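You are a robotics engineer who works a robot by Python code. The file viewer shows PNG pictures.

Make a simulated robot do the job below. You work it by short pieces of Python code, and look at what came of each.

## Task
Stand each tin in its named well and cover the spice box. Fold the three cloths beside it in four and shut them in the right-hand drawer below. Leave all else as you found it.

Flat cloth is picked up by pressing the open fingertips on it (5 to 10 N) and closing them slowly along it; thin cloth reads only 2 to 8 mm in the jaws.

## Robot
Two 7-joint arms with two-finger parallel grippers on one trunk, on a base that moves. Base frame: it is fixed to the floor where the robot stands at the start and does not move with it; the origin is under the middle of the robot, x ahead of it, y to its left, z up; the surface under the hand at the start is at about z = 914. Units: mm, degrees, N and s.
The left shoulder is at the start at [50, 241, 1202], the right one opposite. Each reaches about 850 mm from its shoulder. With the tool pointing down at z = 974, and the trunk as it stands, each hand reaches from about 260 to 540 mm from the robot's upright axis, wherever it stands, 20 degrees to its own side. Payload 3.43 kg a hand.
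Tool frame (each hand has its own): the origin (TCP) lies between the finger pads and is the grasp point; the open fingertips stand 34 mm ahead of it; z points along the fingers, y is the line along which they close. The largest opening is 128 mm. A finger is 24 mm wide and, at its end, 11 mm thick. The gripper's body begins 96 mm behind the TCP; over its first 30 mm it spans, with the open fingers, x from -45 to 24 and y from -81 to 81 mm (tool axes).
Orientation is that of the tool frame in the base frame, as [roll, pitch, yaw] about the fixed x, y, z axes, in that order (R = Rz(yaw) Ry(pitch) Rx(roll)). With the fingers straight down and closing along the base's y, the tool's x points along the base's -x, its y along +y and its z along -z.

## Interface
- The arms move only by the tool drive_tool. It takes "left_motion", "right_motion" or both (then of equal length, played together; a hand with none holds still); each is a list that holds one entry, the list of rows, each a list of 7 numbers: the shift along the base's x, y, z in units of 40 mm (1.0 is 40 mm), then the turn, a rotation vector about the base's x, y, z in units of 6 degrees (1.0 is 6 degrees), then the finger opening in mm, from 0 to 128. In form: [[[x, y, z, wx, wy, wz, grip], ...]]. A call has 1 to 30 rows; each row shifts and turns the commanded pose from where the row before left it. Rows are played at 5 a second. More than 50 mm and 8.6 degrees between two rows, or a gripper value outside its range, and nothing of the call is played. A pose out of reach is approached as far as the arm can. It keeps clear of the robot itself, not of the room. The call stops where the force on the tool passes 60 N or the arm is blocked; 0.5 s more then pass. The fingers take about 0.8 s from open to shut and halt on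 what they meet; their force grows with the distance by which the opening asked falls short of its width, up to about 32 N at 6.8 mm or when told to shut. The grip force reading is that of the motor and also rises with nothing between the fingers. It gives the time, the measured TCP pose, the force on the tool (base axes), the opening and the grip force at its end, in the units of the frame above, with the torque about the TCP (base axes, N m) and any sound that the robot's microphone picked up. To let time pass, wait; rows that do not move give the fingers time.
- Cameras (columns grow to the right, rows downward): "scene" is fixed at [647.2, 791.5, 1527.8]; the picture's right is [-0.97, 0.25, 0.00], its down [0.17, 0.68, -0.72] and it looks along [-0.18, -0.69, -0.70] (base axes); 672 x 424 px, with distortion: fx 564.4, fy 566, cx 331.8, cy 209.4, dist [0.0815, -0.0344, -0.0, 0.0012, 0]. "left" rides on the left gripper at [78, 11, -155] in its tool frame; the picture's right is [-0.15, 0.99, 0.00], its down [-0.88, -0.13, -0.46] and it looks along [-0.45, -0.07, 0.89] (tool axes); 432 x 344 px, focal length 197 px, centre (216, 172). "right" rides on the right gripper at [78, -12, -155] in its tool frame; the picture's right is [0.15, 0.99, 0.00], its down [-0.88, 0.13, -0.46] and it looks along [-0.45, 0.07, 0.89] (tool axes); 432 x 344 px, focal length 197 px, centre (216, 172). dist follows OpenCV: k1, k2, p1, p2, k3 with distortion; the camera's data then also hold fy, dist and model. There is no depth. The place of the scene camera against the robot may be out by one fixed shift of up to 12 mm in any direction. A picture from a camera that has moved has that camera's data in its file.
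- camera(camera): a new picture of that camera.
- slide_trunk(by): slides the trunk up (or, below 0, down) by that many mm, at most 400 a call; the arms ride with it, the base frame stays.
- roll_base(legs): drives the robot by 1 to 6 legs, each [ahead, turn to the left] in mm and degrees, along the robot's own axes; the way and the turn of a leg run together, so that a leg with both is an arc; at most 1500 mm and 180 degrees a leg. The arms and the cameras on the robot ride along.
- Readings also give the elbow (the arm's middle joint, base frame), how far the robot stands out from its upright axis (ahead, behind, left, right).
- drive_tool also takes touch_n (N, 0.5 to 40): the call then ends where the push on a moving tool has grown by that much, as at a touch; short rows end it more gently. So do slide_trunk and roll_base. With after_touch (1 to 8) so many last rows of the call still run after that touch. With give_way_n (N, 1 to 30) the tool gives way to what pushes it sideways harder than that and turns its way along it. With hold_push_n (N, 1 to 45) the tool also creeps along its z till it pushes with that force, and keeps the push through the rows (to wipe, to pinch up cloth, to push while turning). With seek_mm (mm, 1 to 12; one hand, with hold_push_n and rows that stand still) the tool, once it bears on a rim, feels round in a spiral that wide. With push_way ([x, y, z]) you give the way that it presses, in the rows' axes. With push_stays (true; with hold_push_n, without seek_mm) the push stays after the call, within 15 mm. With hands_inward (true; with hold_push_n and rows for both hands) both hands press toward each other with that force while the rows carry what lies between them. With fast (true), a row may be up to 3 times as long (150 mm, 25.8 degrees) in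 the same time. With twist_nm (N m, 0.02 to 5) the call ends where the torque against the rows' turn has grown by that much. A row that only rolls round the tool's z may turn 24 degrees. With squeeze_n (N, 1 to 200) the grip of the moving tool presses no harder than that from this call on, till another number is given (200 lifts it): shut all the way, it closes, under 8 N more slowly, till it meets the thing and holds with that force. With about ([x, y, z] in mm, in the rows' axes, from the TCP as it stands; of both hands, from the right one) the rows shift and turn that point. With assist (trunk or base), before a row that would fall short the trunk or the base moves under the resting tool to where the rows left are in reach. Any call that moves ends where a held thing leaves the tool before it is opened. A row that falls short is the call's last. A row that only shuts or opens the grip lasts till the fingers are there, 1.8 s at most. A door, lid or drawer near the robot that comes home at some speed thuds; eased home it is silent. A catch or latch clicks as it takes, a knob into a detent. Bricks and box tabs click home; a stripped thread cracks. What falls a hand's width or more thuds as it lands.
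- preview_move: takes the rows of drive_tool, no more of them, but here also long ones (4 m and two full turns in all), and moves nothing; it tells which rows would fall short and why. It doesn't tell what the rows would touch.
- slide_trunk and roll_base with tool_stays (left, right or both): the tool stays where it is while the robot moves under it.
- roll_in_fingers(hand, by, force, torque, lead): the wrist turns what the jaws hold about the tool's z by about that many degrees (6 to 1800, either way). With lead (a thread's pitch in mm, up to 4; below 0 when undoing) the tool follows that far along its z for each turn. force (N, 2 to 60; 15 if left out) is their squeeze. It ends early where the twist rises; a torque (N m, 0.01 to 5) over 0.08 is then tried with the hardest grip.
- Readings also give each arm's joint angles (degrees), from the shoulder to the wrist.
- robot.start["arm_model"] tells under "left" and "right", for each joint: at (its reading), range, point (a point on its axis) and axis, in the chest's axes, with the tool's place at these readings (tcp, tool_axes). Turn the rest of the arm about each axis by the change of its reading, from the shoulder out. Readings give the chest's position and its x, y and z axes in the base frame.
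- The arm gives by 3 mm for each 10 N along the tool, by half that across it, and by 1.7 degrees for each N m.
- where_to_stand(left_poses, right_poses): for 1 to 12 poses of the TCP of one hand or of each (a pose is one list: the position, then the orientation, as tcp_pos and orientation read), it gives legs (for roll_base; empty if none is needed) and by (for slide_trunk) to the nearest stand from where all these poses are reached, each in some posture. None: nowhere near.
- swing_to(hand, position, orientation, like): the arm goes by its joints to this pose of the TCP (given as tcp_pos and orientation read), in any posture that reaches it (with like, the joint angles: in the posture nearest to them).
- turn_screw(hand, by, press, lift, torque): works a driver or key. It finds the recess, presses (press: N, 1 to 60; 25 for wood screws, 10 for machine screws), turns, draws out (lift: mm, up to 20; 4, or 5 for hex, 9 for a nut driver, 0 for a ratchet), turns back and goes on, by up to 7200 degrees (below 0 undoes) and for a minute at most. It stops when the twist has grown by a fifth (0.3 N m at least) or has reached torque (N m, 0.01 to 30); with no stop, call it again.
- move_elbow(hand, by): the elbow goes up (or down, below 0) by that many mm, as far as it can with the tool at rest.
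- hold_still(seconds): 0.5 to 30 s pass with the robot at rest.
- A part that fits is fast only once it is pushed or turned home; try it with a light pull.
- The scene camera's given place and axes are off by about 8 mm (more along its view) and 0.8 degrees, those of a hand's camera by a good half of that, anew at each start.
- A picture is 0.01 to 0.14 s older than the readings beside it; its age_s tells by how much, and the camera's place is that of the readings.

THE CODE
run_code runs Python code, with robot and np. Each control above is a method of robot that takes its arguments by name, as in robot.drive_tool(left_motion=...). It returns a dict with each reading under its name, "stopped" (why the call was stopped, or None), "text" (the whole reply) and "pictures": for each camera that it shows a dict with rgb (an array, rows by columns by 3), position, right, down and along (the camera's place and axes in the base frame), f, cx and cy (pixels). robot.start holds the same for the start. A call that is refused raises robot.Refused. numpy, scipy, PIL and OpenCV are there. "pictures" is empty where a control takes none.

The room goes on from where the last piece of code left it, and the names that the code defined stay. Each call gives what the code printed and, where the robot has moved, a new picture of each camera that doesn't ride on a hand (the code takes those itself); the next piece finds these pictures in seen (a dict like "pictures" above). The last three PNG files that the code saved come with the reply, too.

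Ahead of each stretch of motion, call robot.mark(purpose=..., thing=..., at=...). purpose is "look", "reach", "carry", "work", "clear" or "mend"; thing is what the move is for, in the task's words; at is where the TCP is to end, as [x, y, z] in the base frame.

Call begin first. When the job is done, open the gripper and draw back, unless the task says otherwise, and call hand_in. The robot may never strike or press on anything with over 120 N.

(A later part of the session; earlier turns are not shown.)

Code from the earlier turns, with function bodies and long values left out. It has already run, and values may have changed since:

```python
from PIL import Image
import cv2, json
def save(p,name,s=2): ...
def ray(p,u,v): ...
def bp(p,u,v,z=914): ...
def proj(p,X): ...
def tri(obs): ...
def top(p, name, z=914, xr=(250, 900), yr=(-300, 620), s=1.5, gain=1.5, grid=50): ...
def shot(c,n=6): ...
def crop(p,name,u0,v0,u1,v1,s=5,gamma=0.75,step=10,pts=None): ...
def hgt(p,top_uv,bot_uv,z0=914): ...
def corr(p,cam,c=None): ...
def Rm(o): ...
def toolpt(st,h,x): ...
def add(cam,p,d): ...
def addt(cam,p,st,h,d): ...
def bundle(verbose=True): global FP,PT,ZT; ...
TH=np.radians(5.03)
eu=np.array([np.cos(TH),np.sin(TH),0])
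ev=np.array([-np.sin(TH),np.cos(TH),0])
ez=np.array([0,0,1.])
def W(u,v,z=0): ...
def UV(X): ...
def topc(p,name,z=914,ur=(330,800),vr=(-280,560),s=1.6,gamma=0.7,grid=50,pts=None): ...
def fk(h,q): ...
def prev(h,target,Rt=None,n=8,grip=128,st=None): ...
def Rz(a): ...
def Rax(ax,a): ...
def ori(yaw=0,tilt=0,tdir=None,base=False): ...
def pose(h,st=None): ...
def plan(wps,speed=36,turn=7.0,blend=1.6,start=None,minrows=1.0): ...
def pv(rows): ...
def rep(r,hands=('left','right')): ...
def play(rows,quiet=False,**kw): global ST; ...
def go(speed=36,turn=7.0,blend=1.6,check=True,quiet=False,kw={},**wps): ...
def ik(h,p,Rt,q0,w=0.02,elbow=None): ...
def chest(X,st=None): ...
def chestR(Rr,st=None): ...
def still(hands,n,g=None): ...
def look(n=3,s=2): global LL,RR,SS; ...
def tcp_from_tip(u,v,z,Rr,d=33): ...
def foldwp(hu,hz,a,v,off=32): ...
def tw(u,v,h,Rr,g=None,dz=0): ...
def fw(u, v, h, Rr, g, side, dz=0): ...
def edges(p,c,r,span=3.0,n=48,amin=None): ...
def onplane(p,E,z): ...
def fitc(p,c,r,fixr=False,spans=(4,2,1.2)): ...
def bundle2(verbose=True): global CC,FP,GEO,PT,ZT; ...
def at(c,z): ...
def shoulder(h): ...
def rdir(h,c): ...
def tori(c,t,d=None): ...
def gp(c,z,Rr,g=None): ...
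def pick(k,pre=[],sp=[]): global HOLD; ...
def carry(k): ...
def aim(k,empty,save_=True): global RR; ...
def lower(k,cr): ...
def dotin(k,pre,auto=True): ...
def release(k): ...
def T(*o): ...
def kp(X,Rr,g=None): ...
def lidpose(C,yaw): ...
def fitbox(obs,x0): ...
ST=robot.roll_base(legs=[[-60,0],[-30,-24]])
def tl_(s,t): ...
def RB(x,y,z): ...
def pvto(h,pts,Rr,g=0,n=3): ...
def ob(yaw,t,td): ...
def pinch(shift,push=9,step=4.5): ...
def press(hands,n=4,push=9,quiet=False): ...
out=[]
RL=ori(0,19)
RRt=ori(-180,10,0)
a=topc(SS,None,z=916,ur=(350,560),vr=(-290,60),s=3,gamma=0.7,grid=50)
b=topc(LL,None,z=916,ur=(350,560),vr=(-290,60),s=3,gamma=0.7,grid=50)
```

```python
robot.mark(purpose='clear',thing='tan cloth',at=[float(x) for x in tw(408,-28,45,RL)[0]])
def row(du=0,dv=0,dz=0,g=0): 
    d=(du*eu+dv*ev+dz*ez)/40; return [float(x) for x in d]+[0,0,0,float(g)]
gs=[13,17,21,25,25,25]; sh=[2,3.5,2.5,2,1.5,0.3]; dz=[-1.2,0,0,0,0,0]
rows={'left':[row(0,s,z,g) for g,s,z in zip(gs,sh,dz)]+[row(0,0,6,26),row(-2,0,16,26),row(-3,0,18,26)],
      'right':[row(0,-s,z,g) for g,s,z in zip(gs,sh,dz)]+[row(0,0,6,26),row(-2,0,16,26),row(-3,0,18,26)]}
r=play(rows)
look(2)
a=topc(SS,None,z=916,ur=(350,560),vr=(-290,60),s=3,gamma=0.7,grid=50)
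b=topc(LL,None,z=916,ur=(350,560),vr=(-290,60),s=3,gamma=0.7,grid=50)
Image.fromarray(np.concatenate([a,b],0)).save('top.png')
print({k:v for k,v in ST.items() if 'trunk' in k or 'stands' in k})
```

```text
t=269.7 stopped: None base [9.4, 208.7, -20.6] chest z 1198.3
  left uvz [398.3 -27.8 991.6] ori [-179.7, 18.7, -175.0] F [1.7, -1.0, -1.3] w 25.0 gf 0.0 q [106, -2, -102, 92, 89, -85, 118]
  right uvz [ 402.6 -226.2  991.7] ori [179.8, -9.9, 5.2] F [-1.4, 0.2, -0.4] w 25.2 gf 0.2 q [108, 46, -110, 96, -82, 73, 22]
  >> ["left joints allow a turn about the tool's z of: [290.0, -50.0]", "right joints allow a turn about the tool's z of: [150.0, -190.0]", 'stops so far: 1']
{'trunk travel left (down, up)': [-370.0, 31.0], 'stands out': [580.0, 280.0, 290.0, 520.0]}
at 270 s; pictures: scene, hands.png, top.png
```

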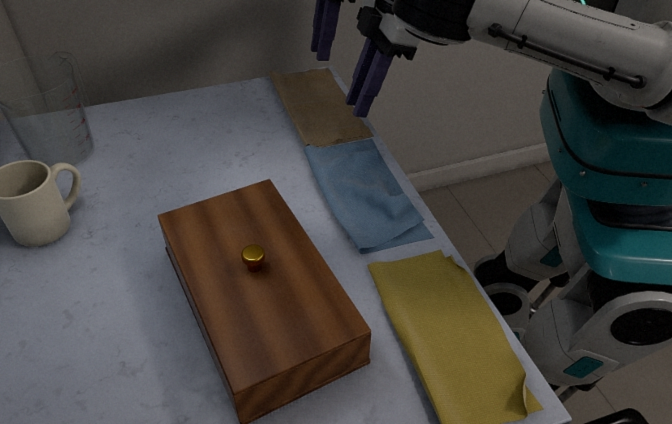

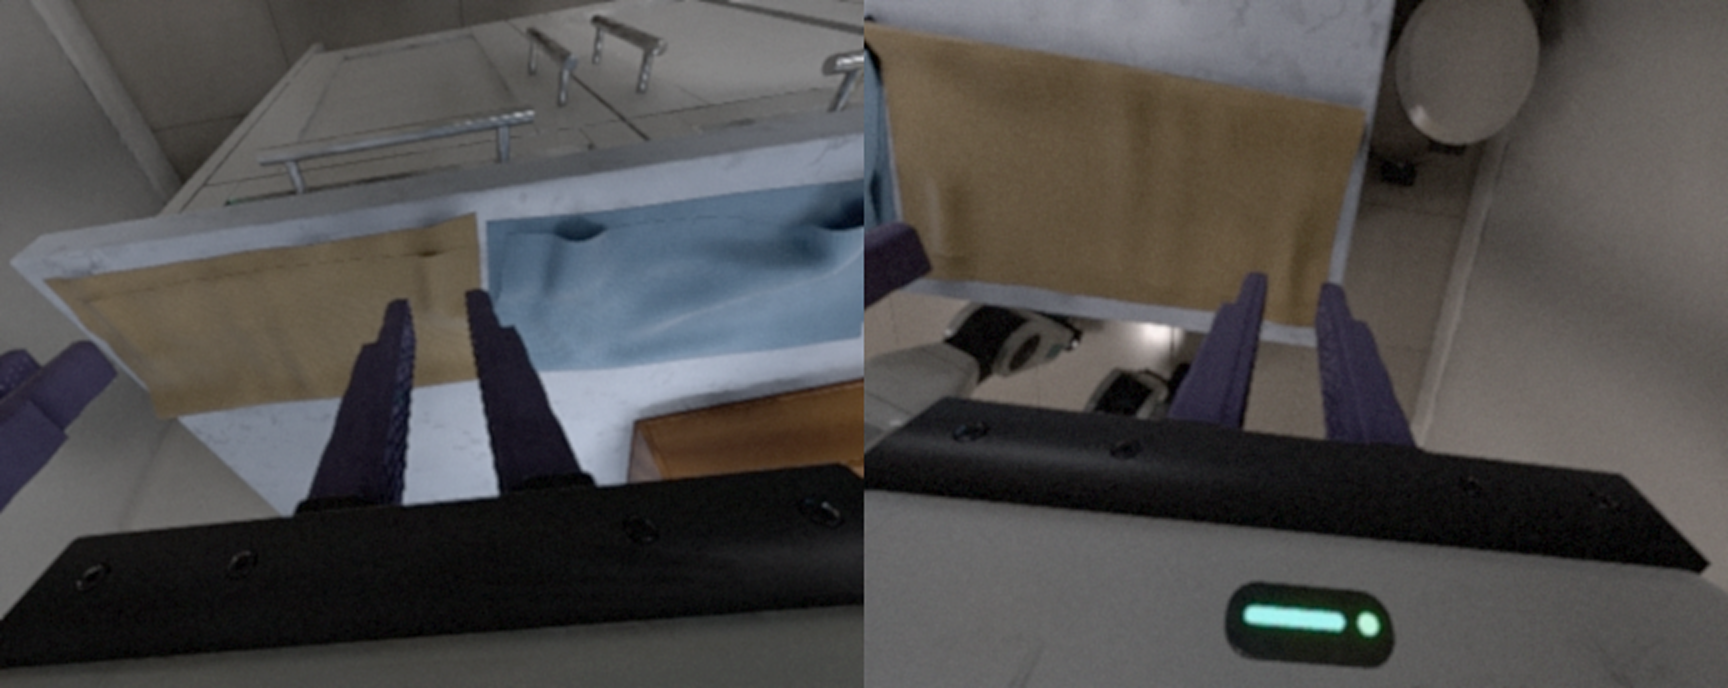

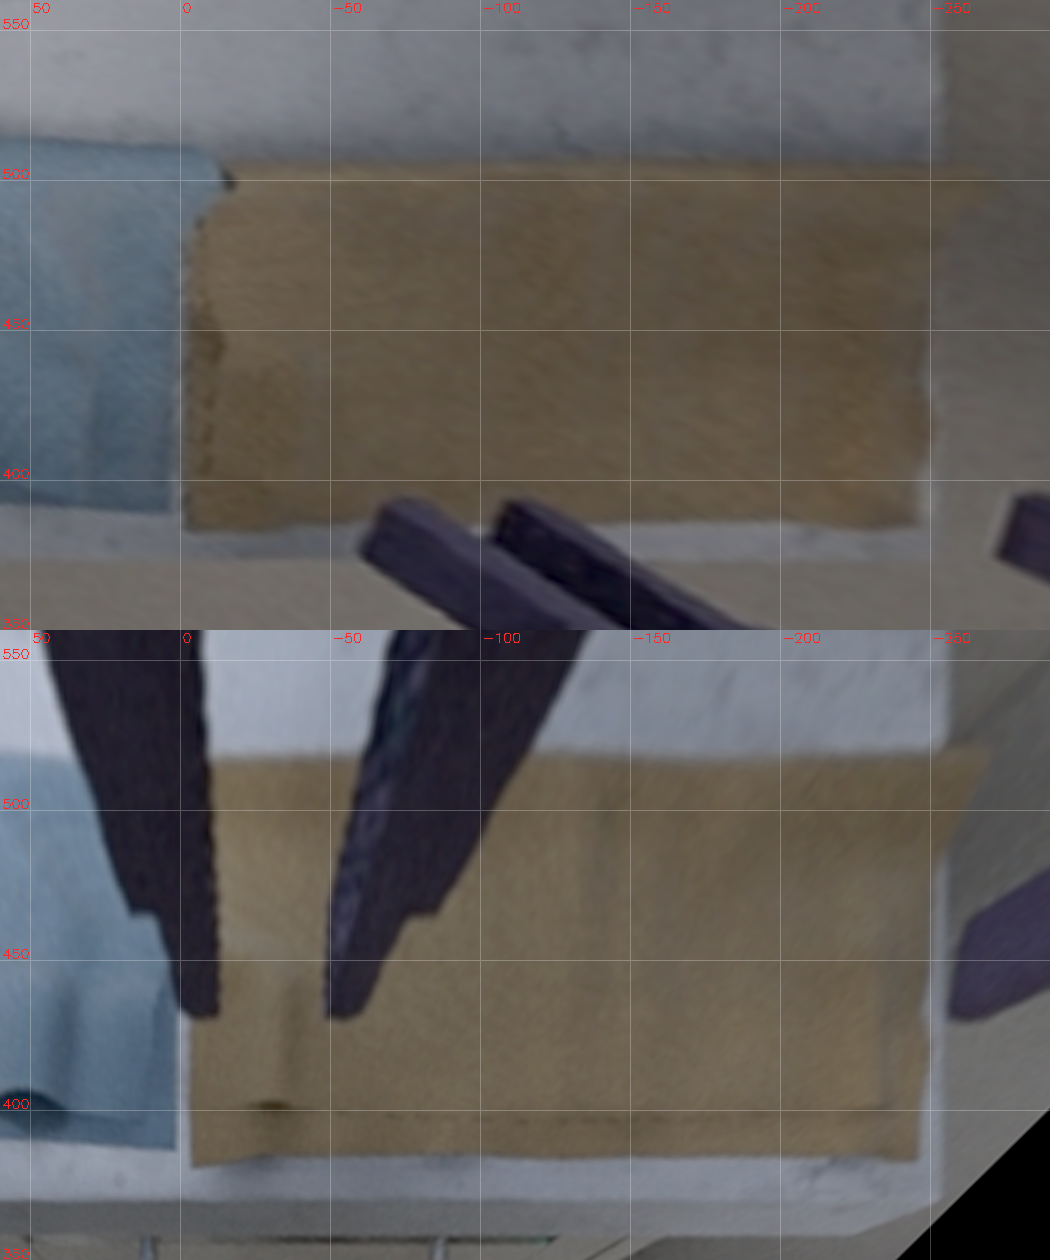

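```python
def wrist(u,v,z,t): 
    t=np.radians(t); return np.array([u-270*np.sin(t),v,z+270*np.cos(t)])
def torob(p,u0,v0,hd):
    c,s=np.cos(np.radians(hd)),np.sin(np.radians(hd)); d=np.array(p,float)[:2]-[u0,v0]
    return np.array([c*d[0]+s*d[1],-s*d[0]+c*d[1]])
def metr(u0,v0,hd,L,Rw,zc=1199):
    a=torob(L,u0,v0,hd); b=torob(Rw,u0,v0,hd)
    dl=np.linalg.norm([a[0]-50,a[1]-241,L[2]-zc]); dr=np.linalg.norm([b[0]-50,b[1]+241,Rw[2]-zc])
    return dl,dr,a,b
def clear(u0,v0,hd,ext):
    pts=[(402-ext,v) for v in np.linspace(-257,142,41)]+[(u,142) for u in np.linspace(402-ext,400,20)]+[(368-ext,v) for v in np.linspace(-140,50,20)]
    q=np.array([torob(p,u0,v0,hd) for p in pts]); d=np.abs(q)-[110-40,200-40]
    return (np.linalg.norm(np.maximum(d,0),axis=1)+np.minimum(d.max(1),0)-40).min()
jobs={'tan':(wrist(401,-127,914,17),wrist(494,-127,914,8)),'blue':(wrist(405,125,914,17),wrist(497,125,914,8)),'yel':(wrist(405,398,914,17),wrist(497,398,914,8)),
      'dA':(wrist(215,-200,765,5),wrist(308,-200,765,-3)),'dB':(wrist(215,80,765,5),wrist(308,80,765,-3))}
for u0,v0 in [(27.7,207),(0,220),(-25,232),(-25,205),(-10,205),(-10,180),(-30,180),(0,250)]:
    print('stance',u0,v0)
    for k,(L,Rw) in jobs.items():
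        best=None
        for hd in range(-60,40,2):
            dl,dr,a,b=metr(u0,v0,hd,L,Rw); c=clear(u0,v0,hd,240)
            cost=max(dl,dr)+3*max(0,20-c)+max(0,-130-a[1])+max(0,b[1]-130)
            if best is None or cost<best[0]: best=(cost,hd,dl,dr,a.round(),b.round(),c)
        print('  ',k,'hd %d dl %.0f dr %.0f'%best[1:4],best[4],best[5],'clr %.0f'%best[6])
rows=plan({'left':[tw(401,-127,30,ori(0,17))],'right':[tw(494,-127,30,ori(-180,8,0))]}); print(pv(rows))
```

```text
stance 27.7 207
   tan hd -32 dl 527 dr 525 [ 427. -127.] [541. -56.] clr 38
   blue hd -12 dl 367 dr 463 [309. -18.] [439.  10.] clr 21
   yel hd 18 dl 331 dr 510 [343.  89.] [470.  48.] clr -21
   dA hd -54 dl 538 dr 538 [ 426. -107.] [502.  -1.] clr 22
   dB hd -18 dl 381 dr 380 [195. -70.] [319. -30.] clr 34
stance 0 220
   tan hd -32 dl 547 dr 554 [ 457. -124.] [571. -52.] clr 69
   blue hd 0 dl 436 dr 435 [326. -95.] [459. -95.] clr 19
   yel hd 20 dl 368 dr 509 [367.  56.] [493.  10.] clr 2
   dA hd -52 dl 555 dr 559 [ 449. -108.] [529.  -5.] clr 51
   dB hd -18 dl 396 dr 400 [225. -74.] [350. -34.] clr 64
stance -25 232
   tan hd -30 dl 573 dr 573 [ 480. -137.] [596. -70.] clr 97
   blue hd 0 dl 461 dr 455 [ 351. -107.] [ 484. -107.] clr 46
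   yel hd 24 dl 411 dr 500 [388.   9.] [510. -45.] clr 18
   dA hd -50 dl 573 dr 578 [ 470. -112.] [554. -12.] clr 79
   dB hd -16 dl 418 dr 412 [250. -86.] [376. -50.] clr 87
stance -25 205
   tan hd -28 dl 555 dr 559 [ 462. -130.] [581. -67.] clr 85
   blue hd 4 dl 455 dr 447 [ 345. -104.] [ 478. -114.] clr 32
   yel hd 30 dl 431 dr 495 [401.  -8.] [516. -75.] clr 6
   dA hd -48 dl 554 dr 559 [ 446. -110.] [533. -13.] clr 62
   dB hd -12 dl 405 dr 404 [238. -77.] [366. -50.] clr 72
stance -10 205
   tan hd -30 dl 543 dr 553 [ 454. -121.] [570. -54.] clr 70
   blue hd 2 dl 438 dr 441 [333. -92.] [466. -96.] clr 23
   yel hd 26 dl 400 dr 502 [387.  26.] [507. -32.] clr -1
   dA hd -50 dl 547 dr 554 [ 440. -106.] [524.  -6.] clr 49
   dB hd -14 dl 396 dr 398 [226. -73.] [353. -41.] clr 61
stance -10 180
   tan hd -26 dl 534 dr 532 [ 433. -130.] [554. -71.] clr 61
   blue hd 4 dl 426 dr 442 [331. -78.] [464. -88.] clr 17
   yel hd 34 dl 430 dr 488 [401.  -7.] [511. -82.] clr -15
   dA hd -48 dl 531 dr 537 [ 417. -105.] [505.  -7.] clr 33
   dB hd -8 dl 389 dr 385 [213. -71.] [343. -53.] clr 45
stance -30 180
   tan hd -26 dl 541 dr 552 [ 451. -122.] [572. -63.] clr 79
   blue hd 6 dl 448 dr 452 [348. -92.] [ 481. -106.] clr 32
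   yel hd 38 dl 466 dr 483 [415. -47.] [ 520. -130.] clr -1
   dA hd -44 dl 545 dr 539 [ 423. -120.] [517. -29.] clr 55
   dB hd -6 dl 401 dr 394 [231. -76.] [361. -63.] clr 61
stance 0 250
   tan hd -34 dl 569 dr 570 [ 478. -132.] [589. -57.] clr 85
   blue hd -4 dl 446 dr 443 [ 334. -102.] [467. -93.] clr 38
   yel hd 12 dl 343 dr 519 [350.  77.] [480.  49.] clr 20
   dA hd -54 dl 576 dr 580 [ 477. -110.] [553.  -4.] clr 73
   dB hd -22 dl 413 dr 408 [241. -86.] [362. -37.] clr 81
left hand would fall short: row 5 (row 5: the arm would meet the robot's body; short by 10.0 mm and 0.0 degrees; no clear posture reaches the last pose from here; it does with the tool turned by [-14.0, -1.0, -4.0] degrees about the base axes; with assist the robot looks for a place from which the rows are in reach)
at 270 s; pictures: scene
```

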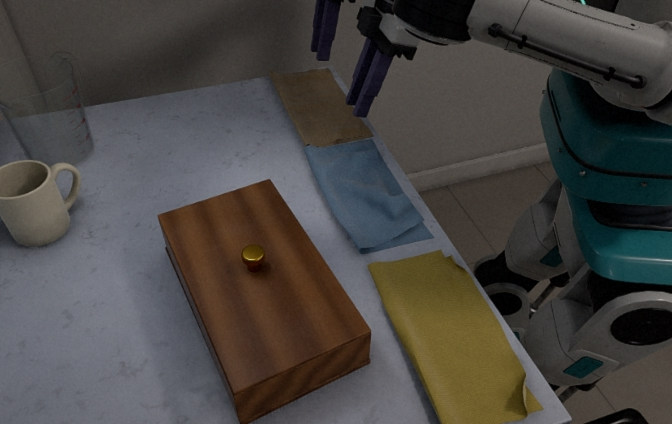

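```python
def stance(st=None):
    st=st or ST; b=st['robot x, y, heading']; p=UV([b[0],b[1],0]); return float(p[0]),float(p[1]),float(b[2]-np.degrees(TH))
def virt(w,S,zc=None):
    u0,v0,hd=S; c=stance(); Q=Rz(c[2]-hd); dz=0 if zc is None else ST['chest position'][2]-zc
    return (Q@(np.array(w[0])-W(u0,v0,0))+W(c[0],c[1],0)+dz*ez,Q@w[1],w[2] if len(w)>2 else None)
def vtest(S,left=None,right=None,zc=None,speed=45,short=True):
    wps={}
    if left: wps['left']=[virt(w,S,zc) for w in left]
    if right: wps['right']=[virt(w,S,zc) for w in right]
    t=pv(plan(wps,speed=speed,turn=8,blend=0.01))
    if 'every row is in reach' in t: return 'ok'
    import re
    return ' | '.join(re.sub(r'; no clear posture.*|; another posture.*|; no posture.*','',x) for x in t.split('\n')) if short else t
print(stance())
for S in [(27.7,207,-25.6),(27.7,207,-32),(27.7,207,-38),(-10,225,-32),(-10,225,-36),(-25,232,-30),(-25,232,-34),(-25,205,-30)]:
    for tl,tr in [(17,8),(17,4),(20,12)]:
        print(S,tl,tr,vtest(S,[tw(401,-60,40,ori(0,tl),34),tw(401,-127,3,ori(0,tl),34)],[tw(494,-180,40,ori(-180,tr,0),34),tw(494,-127,3,ori(-180,tr,0),34)]))
```

```text
(27.662060165789978, 207.072114074745, -25.630000000000003)
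(27.7, 207, -25.6) 17 8 left hand would fall short: row 4 (row 4: the arm would meet the robot's body; short by 22.0 mm and 0.0 degrees
(27.7, 207, -25.6) 17 4 left hand would fall short: row 4 (row 4: the arm would meet the robot's body; short by 22.0 mm and 0.0 degrees
(27.7, 207, -25.6) 20 12 left hand would fall short: row 4 (row 4: the arm would meet the robot's body; short by 28.0 mm and 0.0 degrees
(27.7, 207, -32) 17 8 ok
(27.7, 207, -32) 17 4 ok
(27.7, 207, -32) 20 12 ok
(27.7, 207, -38) 17 8 left hand would fall short: row 7 (row 7: the arm would meet the other arm; short by 27.0 mm and 0.0 degrees | right hand would fall short: row 7 (row 7: the arm would meet the other arm; short by 12.0 mm and 0.0 degrees
(27.7, 207, -38) 17 4 left hand would fall short: row 7 (row 7: the arm would meet the other arm; short by 32.0 mm and 0.0 degrees | right hand would fall short: row 7 (row 7: the arm would meet the other arm; short by 12.0 mm and 0.0 degrees
(27.7, 207, -38) 20 12 left hand would fall short: row 7 (row 7: the arm would meet the other arm; short by 16.0 mm and 0.0 degrees | right hand would fall short: row 7 (row 7: the arm would meet the other arm; short by 12.0 mm and 0.0 degrees
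(-10, 225, -32) 17 8 left hand would fall short: row 6 (row 6: the arm would meet the other arm; short by 23.0 mm and 0.0 degrees | right hand would fall short: row 6 (row 6: the arm would meet the other arm; short by 14.0 mm and 0.0 degrees
(-10, 225, -32) 17 4 left hand would fall short: row 6 (row 6: the arm would meet the other arm; short by 40.0 mm and 0.0 degrees | right hand would fall short: row 6 (row 6: the arm would meet the other arm; short by 25.0 mm and 0.0 degrees
(-10, 225, -32) 20 12 left hand would fall short: row 6 (row 6: the arm would meet the other arm; short by 29.0 mm and 0.0 degrees | right hand would fall short: row 6 (row 6: the arm would meet the other arm; short by 12.0 mm and 0.0 degrees
(-10, 225, -36) 17 8 left hand would fall short: row 7 (row 7: the arm would meet the other arm; short by 43.0 mm and 0.0 degrees | right hand would fall short: row 7 (row 7: the arm would meet the other arm; short by 26.0 mm and 0.0 degrees
(-10, 225, -36) 17 4 ok
(-10, 225, -36) 20 12 left hand would fall short: row 7 (row 7: the arm would meet the other arm; short by 23.0 mm and 0.0 degrees | right hand would fall short: row 7 (row 7: the arm would meet the other arm; short by 14.0 mm and 0.0 degrees
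(-25, 232, -30) 17 8 left hand would fall short: row 6 (row 6: the arm would meet the other arm; short by 36.0 mm and 0.0 degrees | right hand would fall short: row 6 (row 6: the arm would meet the other arm; short by 24.0 mm and 0.0 degrees
(-25, 232, -30) 17 4 left hand would fall short: row 6 (row 6: the arm would meet the other arm; short by 34.0 mm and 0.0 degrees | right hand would fall short: row 6 (row 6: the arm would meet the other arm; short by 26.0 mm and 0.0 degrees
(-25, 232, -30) 20 12 left hand would fall short: row 6 (row 6: the arm would meet the other arm; short by 23.0 mm and 0.0 degrees | right hand would fall short: row 6 (row 6: the arm would meet the other arm; short by 24.0 mm and 0.0 degrees
(-25, 232, -34) 17 8 left hand would fall short: row 6, 7 (row 6: the arm would meet the other arm; short by 4.0 mm and 0.0 degrees | right hand would fall short: row 7 (row 7: the arm would meet the other arm; short by 25.0 mm and 0.0 degrees
(-25, 232, -34) 17 4 left hand would fall short: row 6 (row 6: the arm would meet the other arm; short by 13.0 mm and 0.0 degrees | right hand would fall short: row 5, 6 (row 5: the arm is stretched; short by 3.0 mm and 0.0 degrees
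(-25, 232, -34) 20 12 left hand would fall short: row 7 (row 7: the arm would meet the other arm; short by 38.0 mm and 0.0 degrees | right hand would fall short: row 7 (row 7: the arm would meet the other arm; short by 23.0 mm and 0.0 degrees
(-25, 205, -30) 17 8 left hand would fall short: row 6 (row 6: the arm would meet the other arm; short by 33.0 mm and 0.0 degrees | right hand would fall short: row 6 (row 6: the arm would meet the other arm; short by 12.0 mm and 0.0 degrees
(-25, 205, -30) 17 4 left hand would fall short: row 6 (row 6: the arm would meet the other arm; short by 24.0 mm and 0.0 degrees | right hand would fall short: row 6 (row 6: the arm would meet the other arm; short by 20.0 mm and 0.0 degrees
(-25, 205, -30) 20 12 left hand would fall short: row 6 (row 6: the arm would meet the other arm; short by 22.0 mm and 0.0 degrees | right hand would fall short: row 6 (row 6: the arm would meet the other arm; short by 12.0 mm and 0.0 degrees
at 270 s; pictures: scene
```

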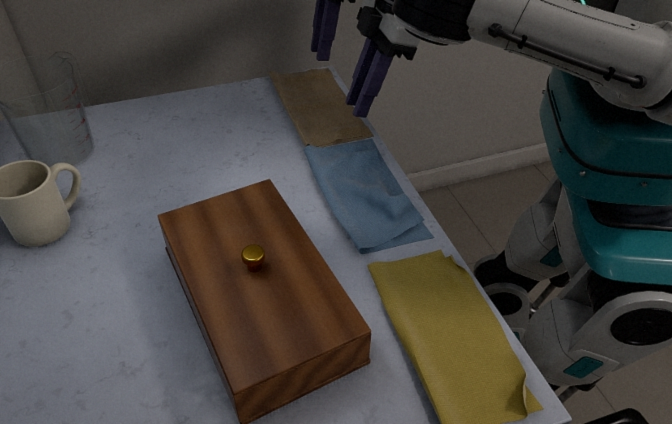

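```python
for S in [(27.7,207,-33),(-10,225,-34),(-25,232,-32)]:
    for tl,tr in [(17,8),(24,8),(10,0),(5,-3)]:
        res=[]
        for gap in (85,93,101,110,120):
            uL=401
            t=vtest(S,[tw(uL,-110,20,ori(0,tl),34),tw(uL,-127,3,ori(0,tl),34)],[tw(uL+gap+10,-200,20,ori(-180,tr,0),34),tw(uL+gap,-127,3,ori(-180,tr,0),34)],speed=[40,5])
            res.append('ok' if t=='ok' else ('arm' if 'other arm' in t else '')+('str' if 'stretch' in t else '')+('body' if 'body' in t else '') or t[:80])
        print(S,tl,tr,res)
```

```text
(27.7, 207, -33) 17 8 ['ok', 'ok', 'ok', 'ok', 'ok']
(27.7, 207, -33) 24 8 ['ok', 'ok', 'ok', 'ok', 'ok']
(27.7, 207, -33) 10 0 ['ok', 'ok', 'arm', 'arm', 'armstr']
(27.7, 207, -33) 5 -3 ['ok', 'ok', 'arm', 'arm', 'arm']
(-10, 225, -34) 17 8 ['ok', 'ok', 'arm', 'arm', 'str']
(-10, 225, -34) 24 8 ['ok', 'ok', 'arm', 'arm', 'str']
(-10, 225, -34) 10 0 ['armstr', 'armstr', 'armstr', 'arm', 'armstr']
(-10, 225, -34) 5 -3 ['armstr', 'armstr', 'str', 'str', 'str']
(-25, 232, -32) 17 8 ['ok', 'arm', 'arm', 'arm', 'armstr']
(-25, 232, -32) 24 8 ['ok', 'arm', 'arm', 'arm', 'str']
(-25, 232, -32) 10 0 ['str', 'armstr', 'armstr', 'armstr', 'armstr']
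(-25, 232, -32) 5 -3 ['str', 'armstr', 'arm', 'str', 'arm']
at 270 s; pictures: scene
```

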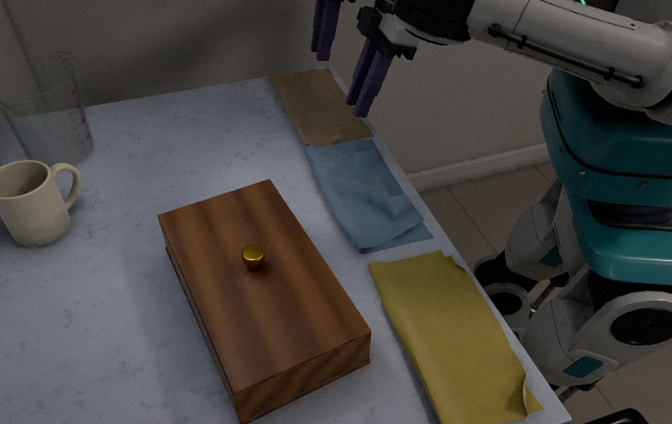

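```python
def hw(u,v,t,g,z=810,d=14):
    Rr=ori(-90,t,0); return (W(u,v,z)-Rr[:,2]*d,Rr,g)
for S in [(27.7,207,-25.6),(27.7,207,-33),(0,220,-33),(-20,220,-5.6),(-20,220,-20),(-20,225,-32),(-20,195,-30)]:
    for v in (-48,-95):
        res=[]
        for t1 in (55,40,20):
            t=vtest(S,[(RB(330,260,1080),ori(0,10),30)]*4 if False else None,[(W(300,-150,980),ori(-130,30,0),40),hw(330,v,55,40,z=840),hw(374,v,55,40),hw(144,v,t1,10)],speed=[45,45,45,20])
            res.append(t[:130])
        print(S,v,res)
```

```text
(27.7, 207, -25.6) -48 ['right hand would fall short: row 9, 10, 11, 13, 16, 17, 18, 19, 20, 21, 22, 23, 24, 25, 26 (row 9: joint 4 at its end (1 is at the', 'right hand would fall short: row 9, 10, 11, 13, 19, 20, 21, 22, 23, 24, 25, 26 (row 9: joint 4 at its end (1 is at the shoulder); ', 'right hand would fall short: row 9, 10, 11, 13, 19, 20, 21, 22, 23, 24, 25 (row 9: joint 4 at its end (1 is at the shoulder); shor']
(27.7, 207, -25.6) -95 ["right hand would fall short: row 23, 24, 25, 26 (row 23: the arm would meet the robot's body; short by 7.0 mm and 0.0 degrees", 'right hand would fall short: row 12, 14, 21, 22, 23, 24, 25, 26 (row 12: joint 5 at its end (1 is at the shoulder); short by 20.0 ', 'right hand would fall short: row 11, 14, 18, 19, 20, 21, 22, 23, 24, 25 (row 11: joint 4, 5 at its end (1 is at the shoulder); sho']
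(27.7, 207, -33) -48 ['right hand would fall short: row 6, 7, 8, 13, 14, 16, 17, 18, 19, 20, 21, 22, 24, 25, 26, 27 (row 6: the arm would meet the other ', 'right hand would fall short: row 6, 7, 8, 13, 14, 20, 21, 22, 23, 24, 25, 26 (row 6: the arm would meet the other arm; short by 5.', 'right hand would fall short: row 6, 7, 8, 13, 14, 22, 23, 24, 25, 26 (row 6: the arm would meet the other arm; short by 5.0 mm and']
(27.7, 207, -33) -95 ['right hand would fall short: row 6, 7, 8, 13, 14, 17, 24, 25, 26, 27 (row 6: the arm would meet the other arm; short by 3.0 mm and', 'right hand would fall short: row 6, 7, 12, 13, 14, 22, 23, 24, 25, 26 (row 6: the arm would meet the other arm; short by 5.0 mm an', 'right hand would fall short: row 6, 7, 12, 14, 15, 21, 22, 23, 24, 25, 26 (row 6: the arm would meet the other arm; short by 5.0 m']
(0, 220, -33) -48 ['right hand would fall short: row 7, 8, 13, 14, 16, 17, 18, 19, 20, 21, 23, 26, 27 (row 7: the arm would meet the other arm; short ', 'right hand would fall short: row 7, 12, 13, 14, 21, 22, 23, 24, 25, 26 (row 7: the arm would meet the other arm; short by 10.0 mm ', 'right hand would fall short: row 7, 8, 13, 14, 24, 25, 26 (row 7: the arm would meet the other arm; short by 10.0 mm and 5.0 degre']
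(0, 220, -33) -95 ['right hand would fall short: row 7, 8, 13, 14, 17, 27 (row 7: the arm would meet the other arm; short by 8.0 mm and 4.0 degrees', 'right hand would fall short: row 7 (row 7: the arm would meet the other arm; short by 10.0 mm and 5.0 degrees', 'right hand would fall short: row 7, 16 (row 7: the arm would meet the other arm; short by 10.0 mm and 5.0 degrees']
(-20, 220, -5.6) -48 ['right hand would fall short: row 5, 6, 7, 8, 9, 10, 11, 15, 16, 17, 18, 19, 20, 21, 22, 23, 24 (row 5: joint 4 at its end (1 is at', 'right hand would fall short: row 5, 6, 7, 8, 9, 10, 11, 16, 17, 18, 19, 20, 21, 22, 23, 24 (row 5: joint 4 at its end (1 is at the', 'right hand would fall short: row 5, 6, 7, 8, 9, 10, 17, 18, 19, 20, 21, 22, 23 (row 5: joint 4 at its end (1 is at the shoulder); ']
(-20, 220, -5.6) -95 ['right hand would fall short: row 5, 6, 7, 8, 9, 10, 15, 16, 17, 18, 19, 20, 21, 22, 23, 24 (row 5: joint 4 at its end (1 is at the', 'right hand would fall short: row 5, 6, 7, 8, 9, 10, 11, 16, 17, 18, 19, 20, 21, 22, 23, 24 (row 5: joint 4 at its end (1 is at the', 'right hand would fall short: row 5, 6, 7, 8, 9, 10, 17, 18, 19, 20, 21, 22, 23 (row 5: joint 4 at its end (1 is at the shoulder); ']
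(-20, 220, -20) -48 ['right hand would fall short: row 10, 11, 12, 13, 14, 15, 16, 18, 19, 20, 21, 22, 23, 24, 25 (row 10: joint 5 at its end (1 is at t', 'right hand would fall short: row 10, 11, 12, 13, 18, 19, 20, 21, 22, 23, 24, 25 (row 10: joint 5 at its end (1 is at the shoulder)', 'right hand would fall short: row 10, 11, 12, 13, 19, 20, 21, 22, 23, 24, 25 (row 10: joint 5 at its end (1 is at the shoulder); sh']
(-20, 220, -20) -95 ['ok', 'right hand would fall short: row 24, 25 (row 24: joint 4 at its end (1 is at the shoulder); short by 14.0 mm and 1.0 degrees', 'right hand would fall short: row 23, 24, 25 (row 23: joint 4, 5 at its end (1 is at the shoulder); short by 9.0 mm and 1.0 degrees']
(-20, 225, -32) -48 ['right hand would fall short: row 12, 13, 14, 15, 16, 17, 23, 24, 25, 26 (row 12: joint 5 at its end (1 is at the shoulder); short ', 'right hand would fall short: row 12, 13, 14, 22, 23, 24, 25, 26 (row 12: joint 5 at its end (1 is at the shoulder); short by 15.0 ', 'right hand would fall short: row 12, 13, 14, 25, 26 (row 12: joint 5 at its end (1 is at the shoulder); short by 14.0 mm and 4.0 d']
(-20, 225, -32) -95 ['ok', 'ok', 'ok']
(-20, 195, -30) -48 ['right hand would fall short: row 6, 7, 12, 13, 14, 15, 16, 17, 18, 19, 20, 21, 22, 23, 24, 25, 26 (row 6: the arm would meet the o', 'right hand would fall short: row 6, 7, 8, 13, 14, 21, 22, 23, 24, 25, 26 (row 6: the arm would meet the other arm; short by 5.0 mm', 'right hand would fall short: row 6, 7, 8, 13, 14, 24, 25, 26 (row 6: the arm would meet the other arm; short by 4.0 mm and 2.0 deg']
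(-20, 195, -30) -95 ['right hand would fall short: row 6, 7, 12, 13, 14, 15, 16, 17, 18, 20, 25, 26 (row 6: the arm would meet the other arm; short by 6', 'right hand would fall short: row 6, 7, 12, 13, 14, 23, 24, 25, 26 (row 6: the arm would meet the other arm; short by 5.0 mm and 2.', 'right hand would fall short: row 6, 7, 12, 13, 14, 25, 26 (row 6: the arm would meet the other arm; short by 4.0 mm and 2.0 degree']
at 270 s; pictures: scene
```

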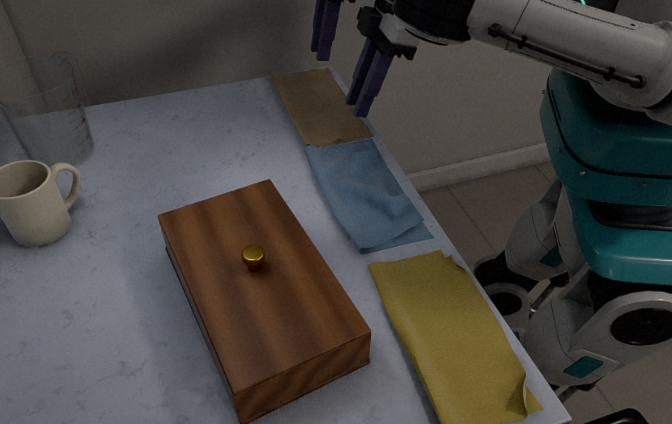

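```python
def code(t): return 'ok' if t=='ok' else (('arm' if 'other arm' in t else '')+('str' if 'stretch' in t else '')+('body' if 'body' in t else '')+('jnt' if 'joint' in t else '')) or t[:80]
for S in [(-17,228,-30),(-17,228,-33),(-17,215,-30),(-10,215,-32)]:
    for yl,tl,tr in [(0,17,8),(0,20,14),(-15,20,10),(-15,25,14),(-25,25,12)]:
        res=[]
        for gap,dv in ((85,0),(93,0),(100,0),(93,10),(93,20)):
            uL=401; A=ori(yl,tl); B=ori(-180,tr,0)
            t=vtest(S,[tw(uL-10,-70,30,A,34),tw(uL,-127,3,A,34),tw(uL,-127,140,A,0)],[tw(uL+gap,-190,30,B,34),tw(uL+gap,-127+dv,3,B,34),tw(uL+gap,-127+dv,140,B,0)],speed=[45,7,25])
            res.append(code(t))
        print(S,yl,tl,tr,res)
```

```text
(-17, 228, -30) 0 17 8 ['ok', 'arm', 'ok', 'arm', 'ok']
(-17, 228, -30) 0 20 14 ['arm', 'ok', 'arm', 'arm', 'ok']
(-17, 228, -30) -15 20 10 ['arm', 'arm', 'arm', 'arm', 'arm']
(-17, 228, -30) -15 25 14 ['arm', 'arm', 'arm', 'arm', 'arm']
(-17, 228, -30) -25 25 12 ['ok', 'ok', 'ok', 'ok', 'arm']
(-17, 228, -33) 0 17 8 ['ok', 'ok', 'ok', 'arm', 'arm']
(-17, 228, -33) 0 20 14 ['ok', 'ok', 'ok', 'ok', 'ok']
(-17, 228, -33) -15 20 10 ['arm', 'ok', 'ok', 'ok', 'arm']
(-17, 228, -33) -15 25 14 ['arm', 'arm', 'arm', 'arm', 'arm']
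(-17, 228, -33) -25 25 12 ['ok', 'ok', 'ok', 'arm', 'arm']
(-17, 215, -30) 0 17 8 ['ok', 'ok', 'ok', 'ok', 'arm']
(-17, 215, -30) 0 20 14 ['ok', 'arm', 'ok', 'ok', 'ok']
(-17, 215, -30) -15 20 10 ['arm', 'arm', 'arm', 'arm', 'arm']
(-17, 215, -30) -15 25 14 ['arm', 'ok', 'arm', 'arm', 'arm']
(-17, 215, -30) -25 25 12 ['ok', 'ok', 'ok', 'ok', 'ok']
(-10, 215, -32) 0 17 8 ['ok', 'ok', 'ok', 'ok', 'ok']
(-10, 215, -32) 0 20 14 ['arm', 'ok', 'arm', 'ok', 'ok']
(-10, 215, -32) -15 20 10 ['arm', 'arm', 'arm', 'arm', 'arm']
(-10, 215, -32) -15 25 14 ['arm', 'arm', 'arm', 'arm', 'arm']
(-10, 215, -32) -25 25 12 ['ok', 'ok', 'ok', 'ok', 'ok']
at 270 s; pictures: scene
```

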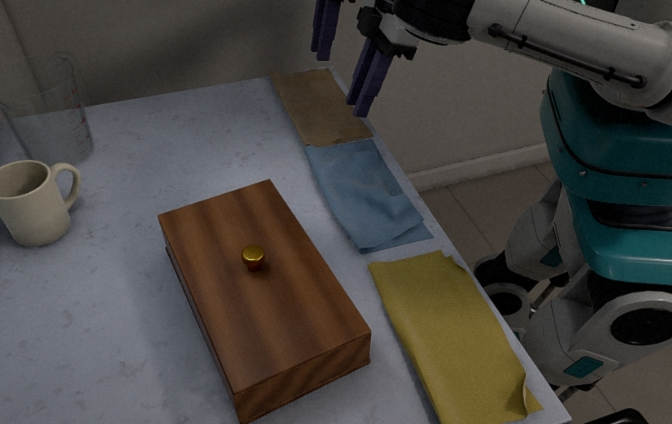

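```python
import re
def vt2(S,left,right,speed,zc=None):
    wps={'left':[virt(w,S,zc) for w in left],'right':[virt(w,S,zc) for w in right]}
    rows=plan(wps,speed=speed,turn=8,blend=0.01); n=len(rows['left'])
    t=pv(rows)
    if 'every row is in reach' in t: return 'ok/%d'%n
    return ' | '.join(re.sub(r'hand would fall short: row|the arm would meet|; no clear posture.*|; another posture.*|; no posture.*|mm and.*','',x) for x in t.split('\n'))+' /%d'%n
for S in [(-17,228,-30),(-17,228,-33)]:
    for yl,tl,tr in [(0,17,8),(0,20,14),(-15,20,10),(-15,25,14)]:
        for gap,dv in ((93,0),(93,20)):
            uL=401; A=ori(yl,tl); B=ori(-180,tr,0)
            print(S,yl,tl,tr,gap,dv,vt2(S,[tw(uL-10,-70,30,A,34),tw(uL,-127,3,A,34),tw(uL,-127,140,A,0)],[tw(uL+gap,-190,30,B,34),tw(uL+gap,-127+dv,3,B,34),tw(uL+gap,-127+dv,140,B,0)],[45,7,25]))
```

```text
(-17, 228, -30) 0 17 8 93 0 left  11 (row 11:  the other arm; short by 6.0  /20
(-17, 228, -30) 0 17 8 93 20 ok/22
(-17, 228, -30) 0 20 14 93 0 ok/20
(-17, 228, -30) 0 20 14 93 20 ok/22
(-17, 228, -30) -15 20 10 93 0 left  14, 15, 17, 19 (row 14:  the other arm; short by 4.0  /20
(-17, 228, -30) -15 20 10 93 20 left  17, 19, 21 (row 17:  the other arm; short by 10.0  | right  15 (row 15:  the other arm; short by 6.0  /22
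(-17, 228, -30) -15 25 14 93 0 left  19, 20 (row 19:  the other arm; short by 4.0  /20
(-17, 228, -30) -15 25 14 93 20 left  18, 20, 21 (row 18:  the other arm; short by 15.0  /22
(-17, 228, -33) 0 17 8 93 0 ok/20
(-17, 228, -33) 0 17 8 93 20 left  11 (row 11:  the other arm; short by 4.0  /23
(-17, 228, -33) 0 20 14 93 0 ok/20
(-17, 228, -33) 0 20 14 93 20 ok/23
(-17, 228, -33) -15 20 10 93 0 ok/20
(-17, 228, -33) -15 20 10 93 20 left  18, 20, 22 (row 18:  the other arm; short by 10.0  | right  15 (row 15:  the other arm; short by 6.0  /23
(-17, 228, -33) -15 25 14 93 0 left  17, 18, 20 (row 17:  the other arm; short by 5.0  /20
(-17, 228, -33) -15 25 14 93 20 left  17, 18, 20, 22 (row 17:  the other arm; short by 4.0  /23
at 270 s; pictures: scene
```

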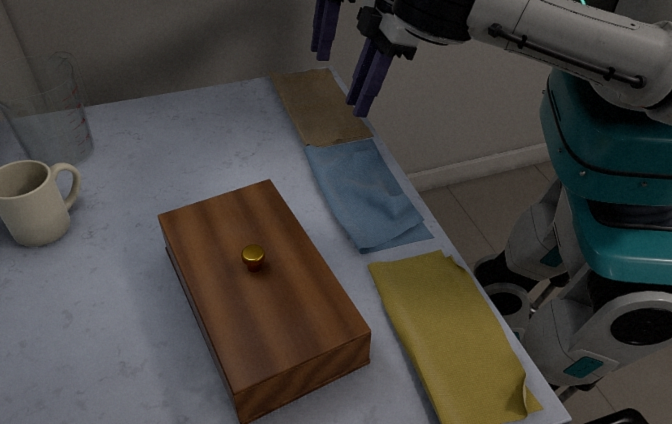

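```python
robot.mark(purpose='reach',thing='right-hand drawer',at=[float(x) for x in hw(374,-95,55,40)[0]])
ST=robot.roll_base(legs=[[-48,-6]]); rep(ST); print(stance())
LL0=LL
pre=hw(374,-95,55,44,d=70)
rows=plan({'right':[(W(300,-170,950),ori(-140,28,0),36),pre],'left':[tw(355,-30,55,ori(0,10),30),tw(360,-10,65,ori(0,4),34)]},speed=36,turn=7.5)
print(pv(rows))
```

```text
t=270.9 stopped: None base [-40.9, 234.5, -26.3] chest z 1198.3
  left uvz [329.8 -40.8 991.8] ori [-179.7, 18.8, 179.2] F [3.1, 0.7, 1.1] w 25.0 gf 0.0 q [106, -2, -102, 92, 88, -85, 118]
  right uvz [ 312.9 -238.4  991.9] ori [179.8, -9.9, -0.7] F [-0.7, 0.1, 1.0] w 25.2 gf 0.2 q [108, 46, -110, 96, -82, 73, 22]
  >> ['stops so far: 1']
(-20.182155559947905, 237.18292644487306, -31.330000000000002)
every row is in reach
at 271 s; pictures: scene
```

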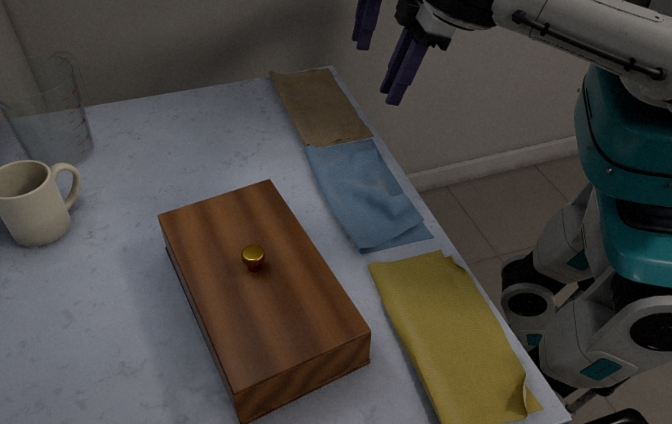

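```python
r=play(rows)
look(3)
```

```text
t=275.4 stopped: None base [-41.2, 234.6, -26.3] chest z 1198.0
  right uvz [316.7 -95.6 849.9] ori [124.8, -0.1, 95.2] F [-1.0, -1.0, 1.0] w 43.2 gf 0.2 q [-1, 32, -30, 124, -163, 50, -77]
  left uvz [ 358.2   -9.6 1011.6] ori [179.9, 4.0, -175.2] F [1.4, 0.1, -0.9] w 32.0 gf 0.0 q [103, 9, -97, 89, 99, -87, 110]
  >> ["left joints allow a turn about the tool's z of: [280.0, -60.0]", "right joints allow a turn about the tool's z of: [90.0, -90.0]", 'stops so far: 1']
at 275 s; pictures: scene, hands.png
```

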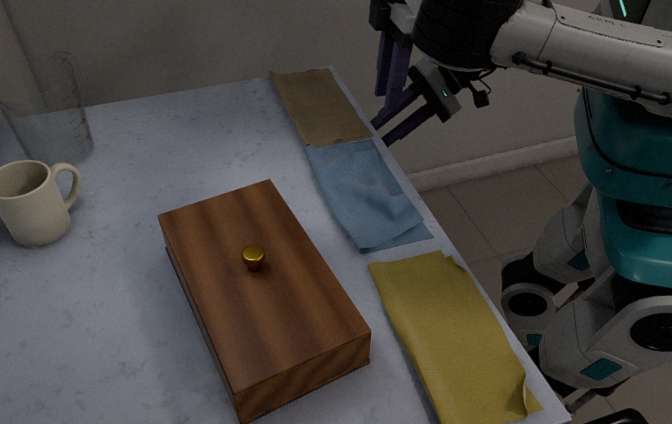

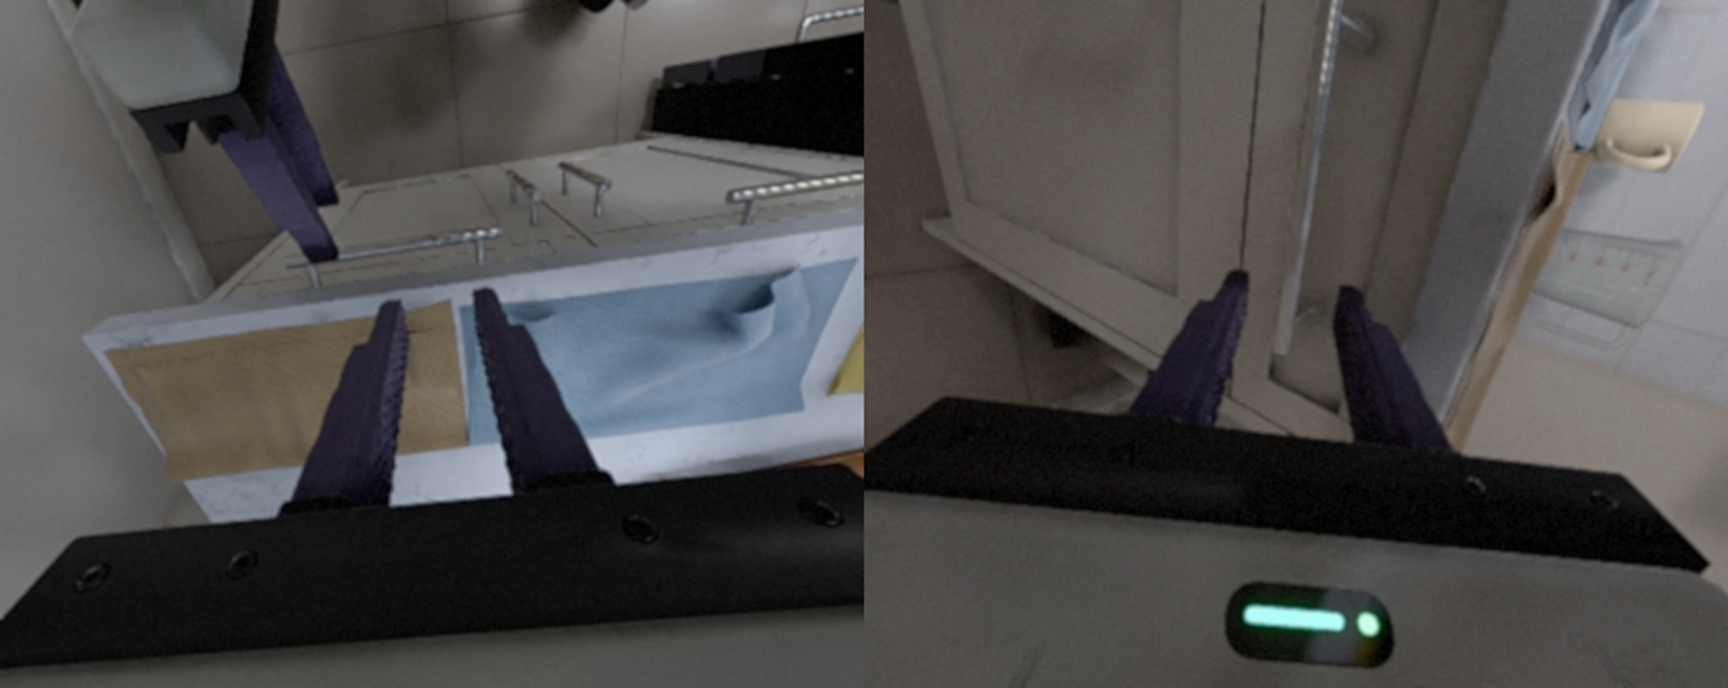

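```python
def draw(p,pts,name,box,s=6):
    x0,y0,x1,y1=box; im=(255*(p['rgb']/255.)**0.7).astype(np.uint8)[y0:y1,x0:x1]
    im=cv2.resize(im,None,fx=s,fy=s,interpolation=cv2.INTER_CUBIC)
    for X in pts:
        q=proj(p,np.array(X)); cv2.circle(im,(int(round((q[0]-x0+0.5)*s)),int(round((q[1]-y0+0.5)*s))),3,(255,0,0),-1)
    if name: Image.fromarray(im).save(name)
    return im
pts=[W(374,v,810) for v in (-142,-123,-95,-50,0,27,47)]+[W(402,v,810) for v in (-123,27)]
draw(LL,pts,'a.png',(120,90,280,170),8); draw(RR,pts,'b.png',(170,0,290,210),5)
print(T((LL,500/2,232/2),(RR,(1340-864)/2,-30/2)))
print(T((LL,288/2,266/2),(RR,(1280-864)/2,355/2)))
```

```text
(array([375.1,  44.8, 811. ]), [1.1, 1.1])
(array([ 376.4, -146.9,  809.6]), [2.6, 2.6])
at 275 s; pictures: a.png, b.png
```

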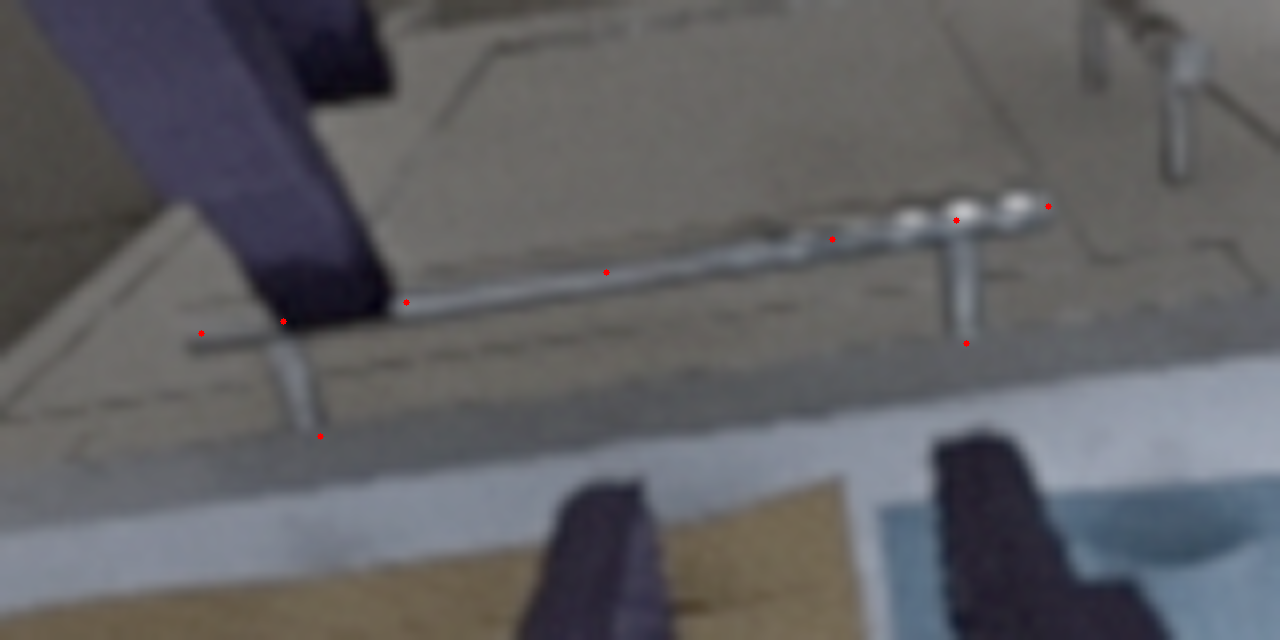

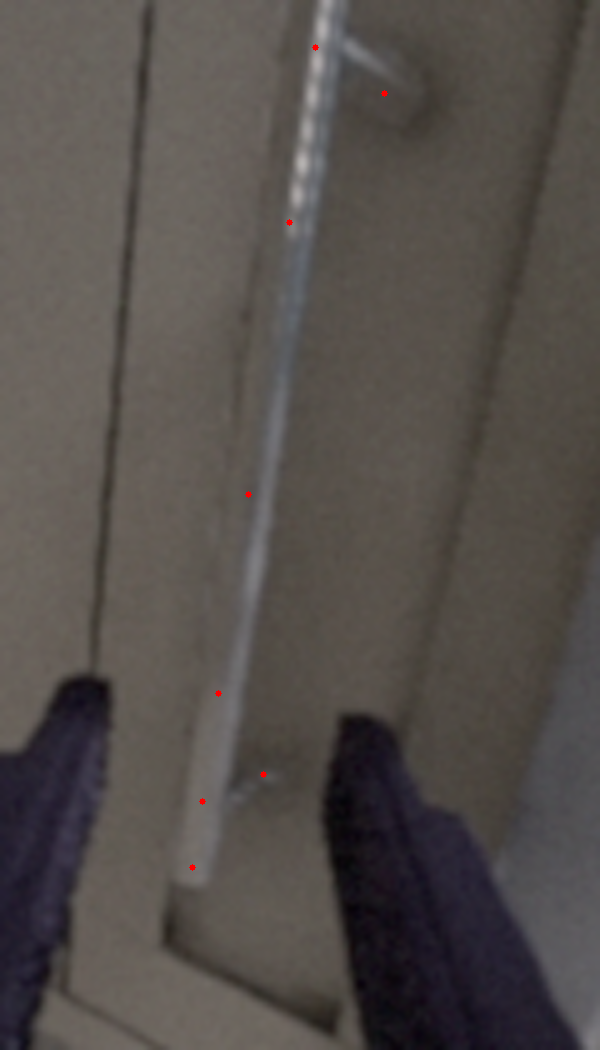

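```python
g1=hw(375.3,-97,55,28,z=810.5,d=17)
print(pv(plan({'right':[g1,hw(150,-97,50,10,z=810.5,d=17)]},speed=[20,20])))
r=go(right=[g1],speed=16,blend=1.0)
r=play({'right':[row(g=0)]})
robot.mark(purpose='work',thing='right-hand drawer',at=[float(x) for x in hw(150,-97,55,10,z=810.5,d=17)[0]])
r=play({'right':[row(du=-5,g=0)]*4},touch_n=28)
```

```text
every row is in reach
t=277.1 stopped: None base [-41.2, 234.6, -26.3] chest z 1197.9
  right uvz [361.5 -96.8 820.2] ori [125.0, 0.3, 94.8] F [-2.2, -0.1, 0.0] w 27.2 gf 0.0 q [3, 23, -31, 112, -164, 48, -82]
  >> ["right joints allow a turn about the tool's z of: [70.0, -90.0]", 'stops so far: 1']
t=277.7 stopped: None base [-41.2, 234.6, -26.3] chest z 1197.8
  right uvz [360.5 -96.8 818.5] ori [125.3, 0.3, 94.8] F [-3.8, -0.4, 0.6] w 11.5 gf 32.1 q [3, 24, -31, 112, -164, 48, -82]
  >> ["right joints allow a turn about the tool's z of: [70.0, -90.0]", 'stops so far: 1']
t=279.0 stopped: None base [-41.3, 234.7, -26.3] chest z 1198.0
  right uvz [343.  -96.7 818.5] ori [125.0, 0.2, 94.8] F [3.4, 1.6, 0.6] w 11.5 gf 32.8 q [0, 25, -29, 115, -164, 47, -83]
  >> ["right joints allow a turn about the tool's z of: [70.0, -90.0]", 'stops so far: 1']
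at 279 s; pictures: scene
```

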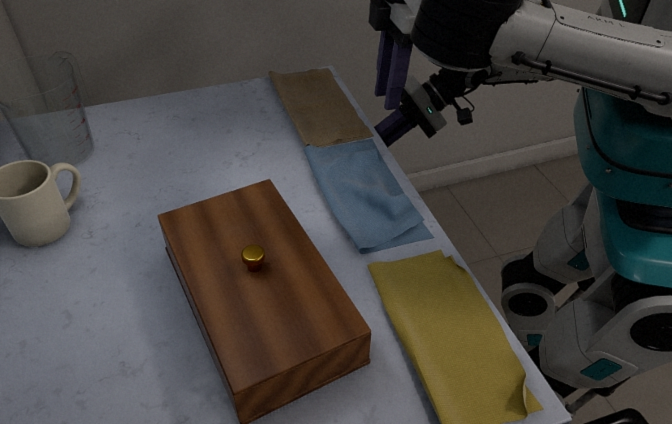

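```python
steps=[6,12,17,20,20,20,20,20,20,17,12,8,4]
print(sum(steps))
rows={'right':[row(du=-s,g=0) for s in steps]}
print(pv(rows))
if 'every row' in pv(rows):
    r=play(rows)
look(3)
```

```text
196
every row is in reach
t=281.9 stopped: None base [-41.2, 234.6, -26.3] chest z 1197.7
  right uvz [146.9 -96.7 818.6] ori [125.0, 0.1, 95.0] F [4.2, 2.5, -2.3] w 11.5 gf 32.0 q [-48, 34, -2, 136, -148, 28, -103]
  >> ["right joints allow a turn about the tool's z of: [120.0, -90.0]", 'stops so far: 1']
at 282 s; pictures: scene, hands.png
```

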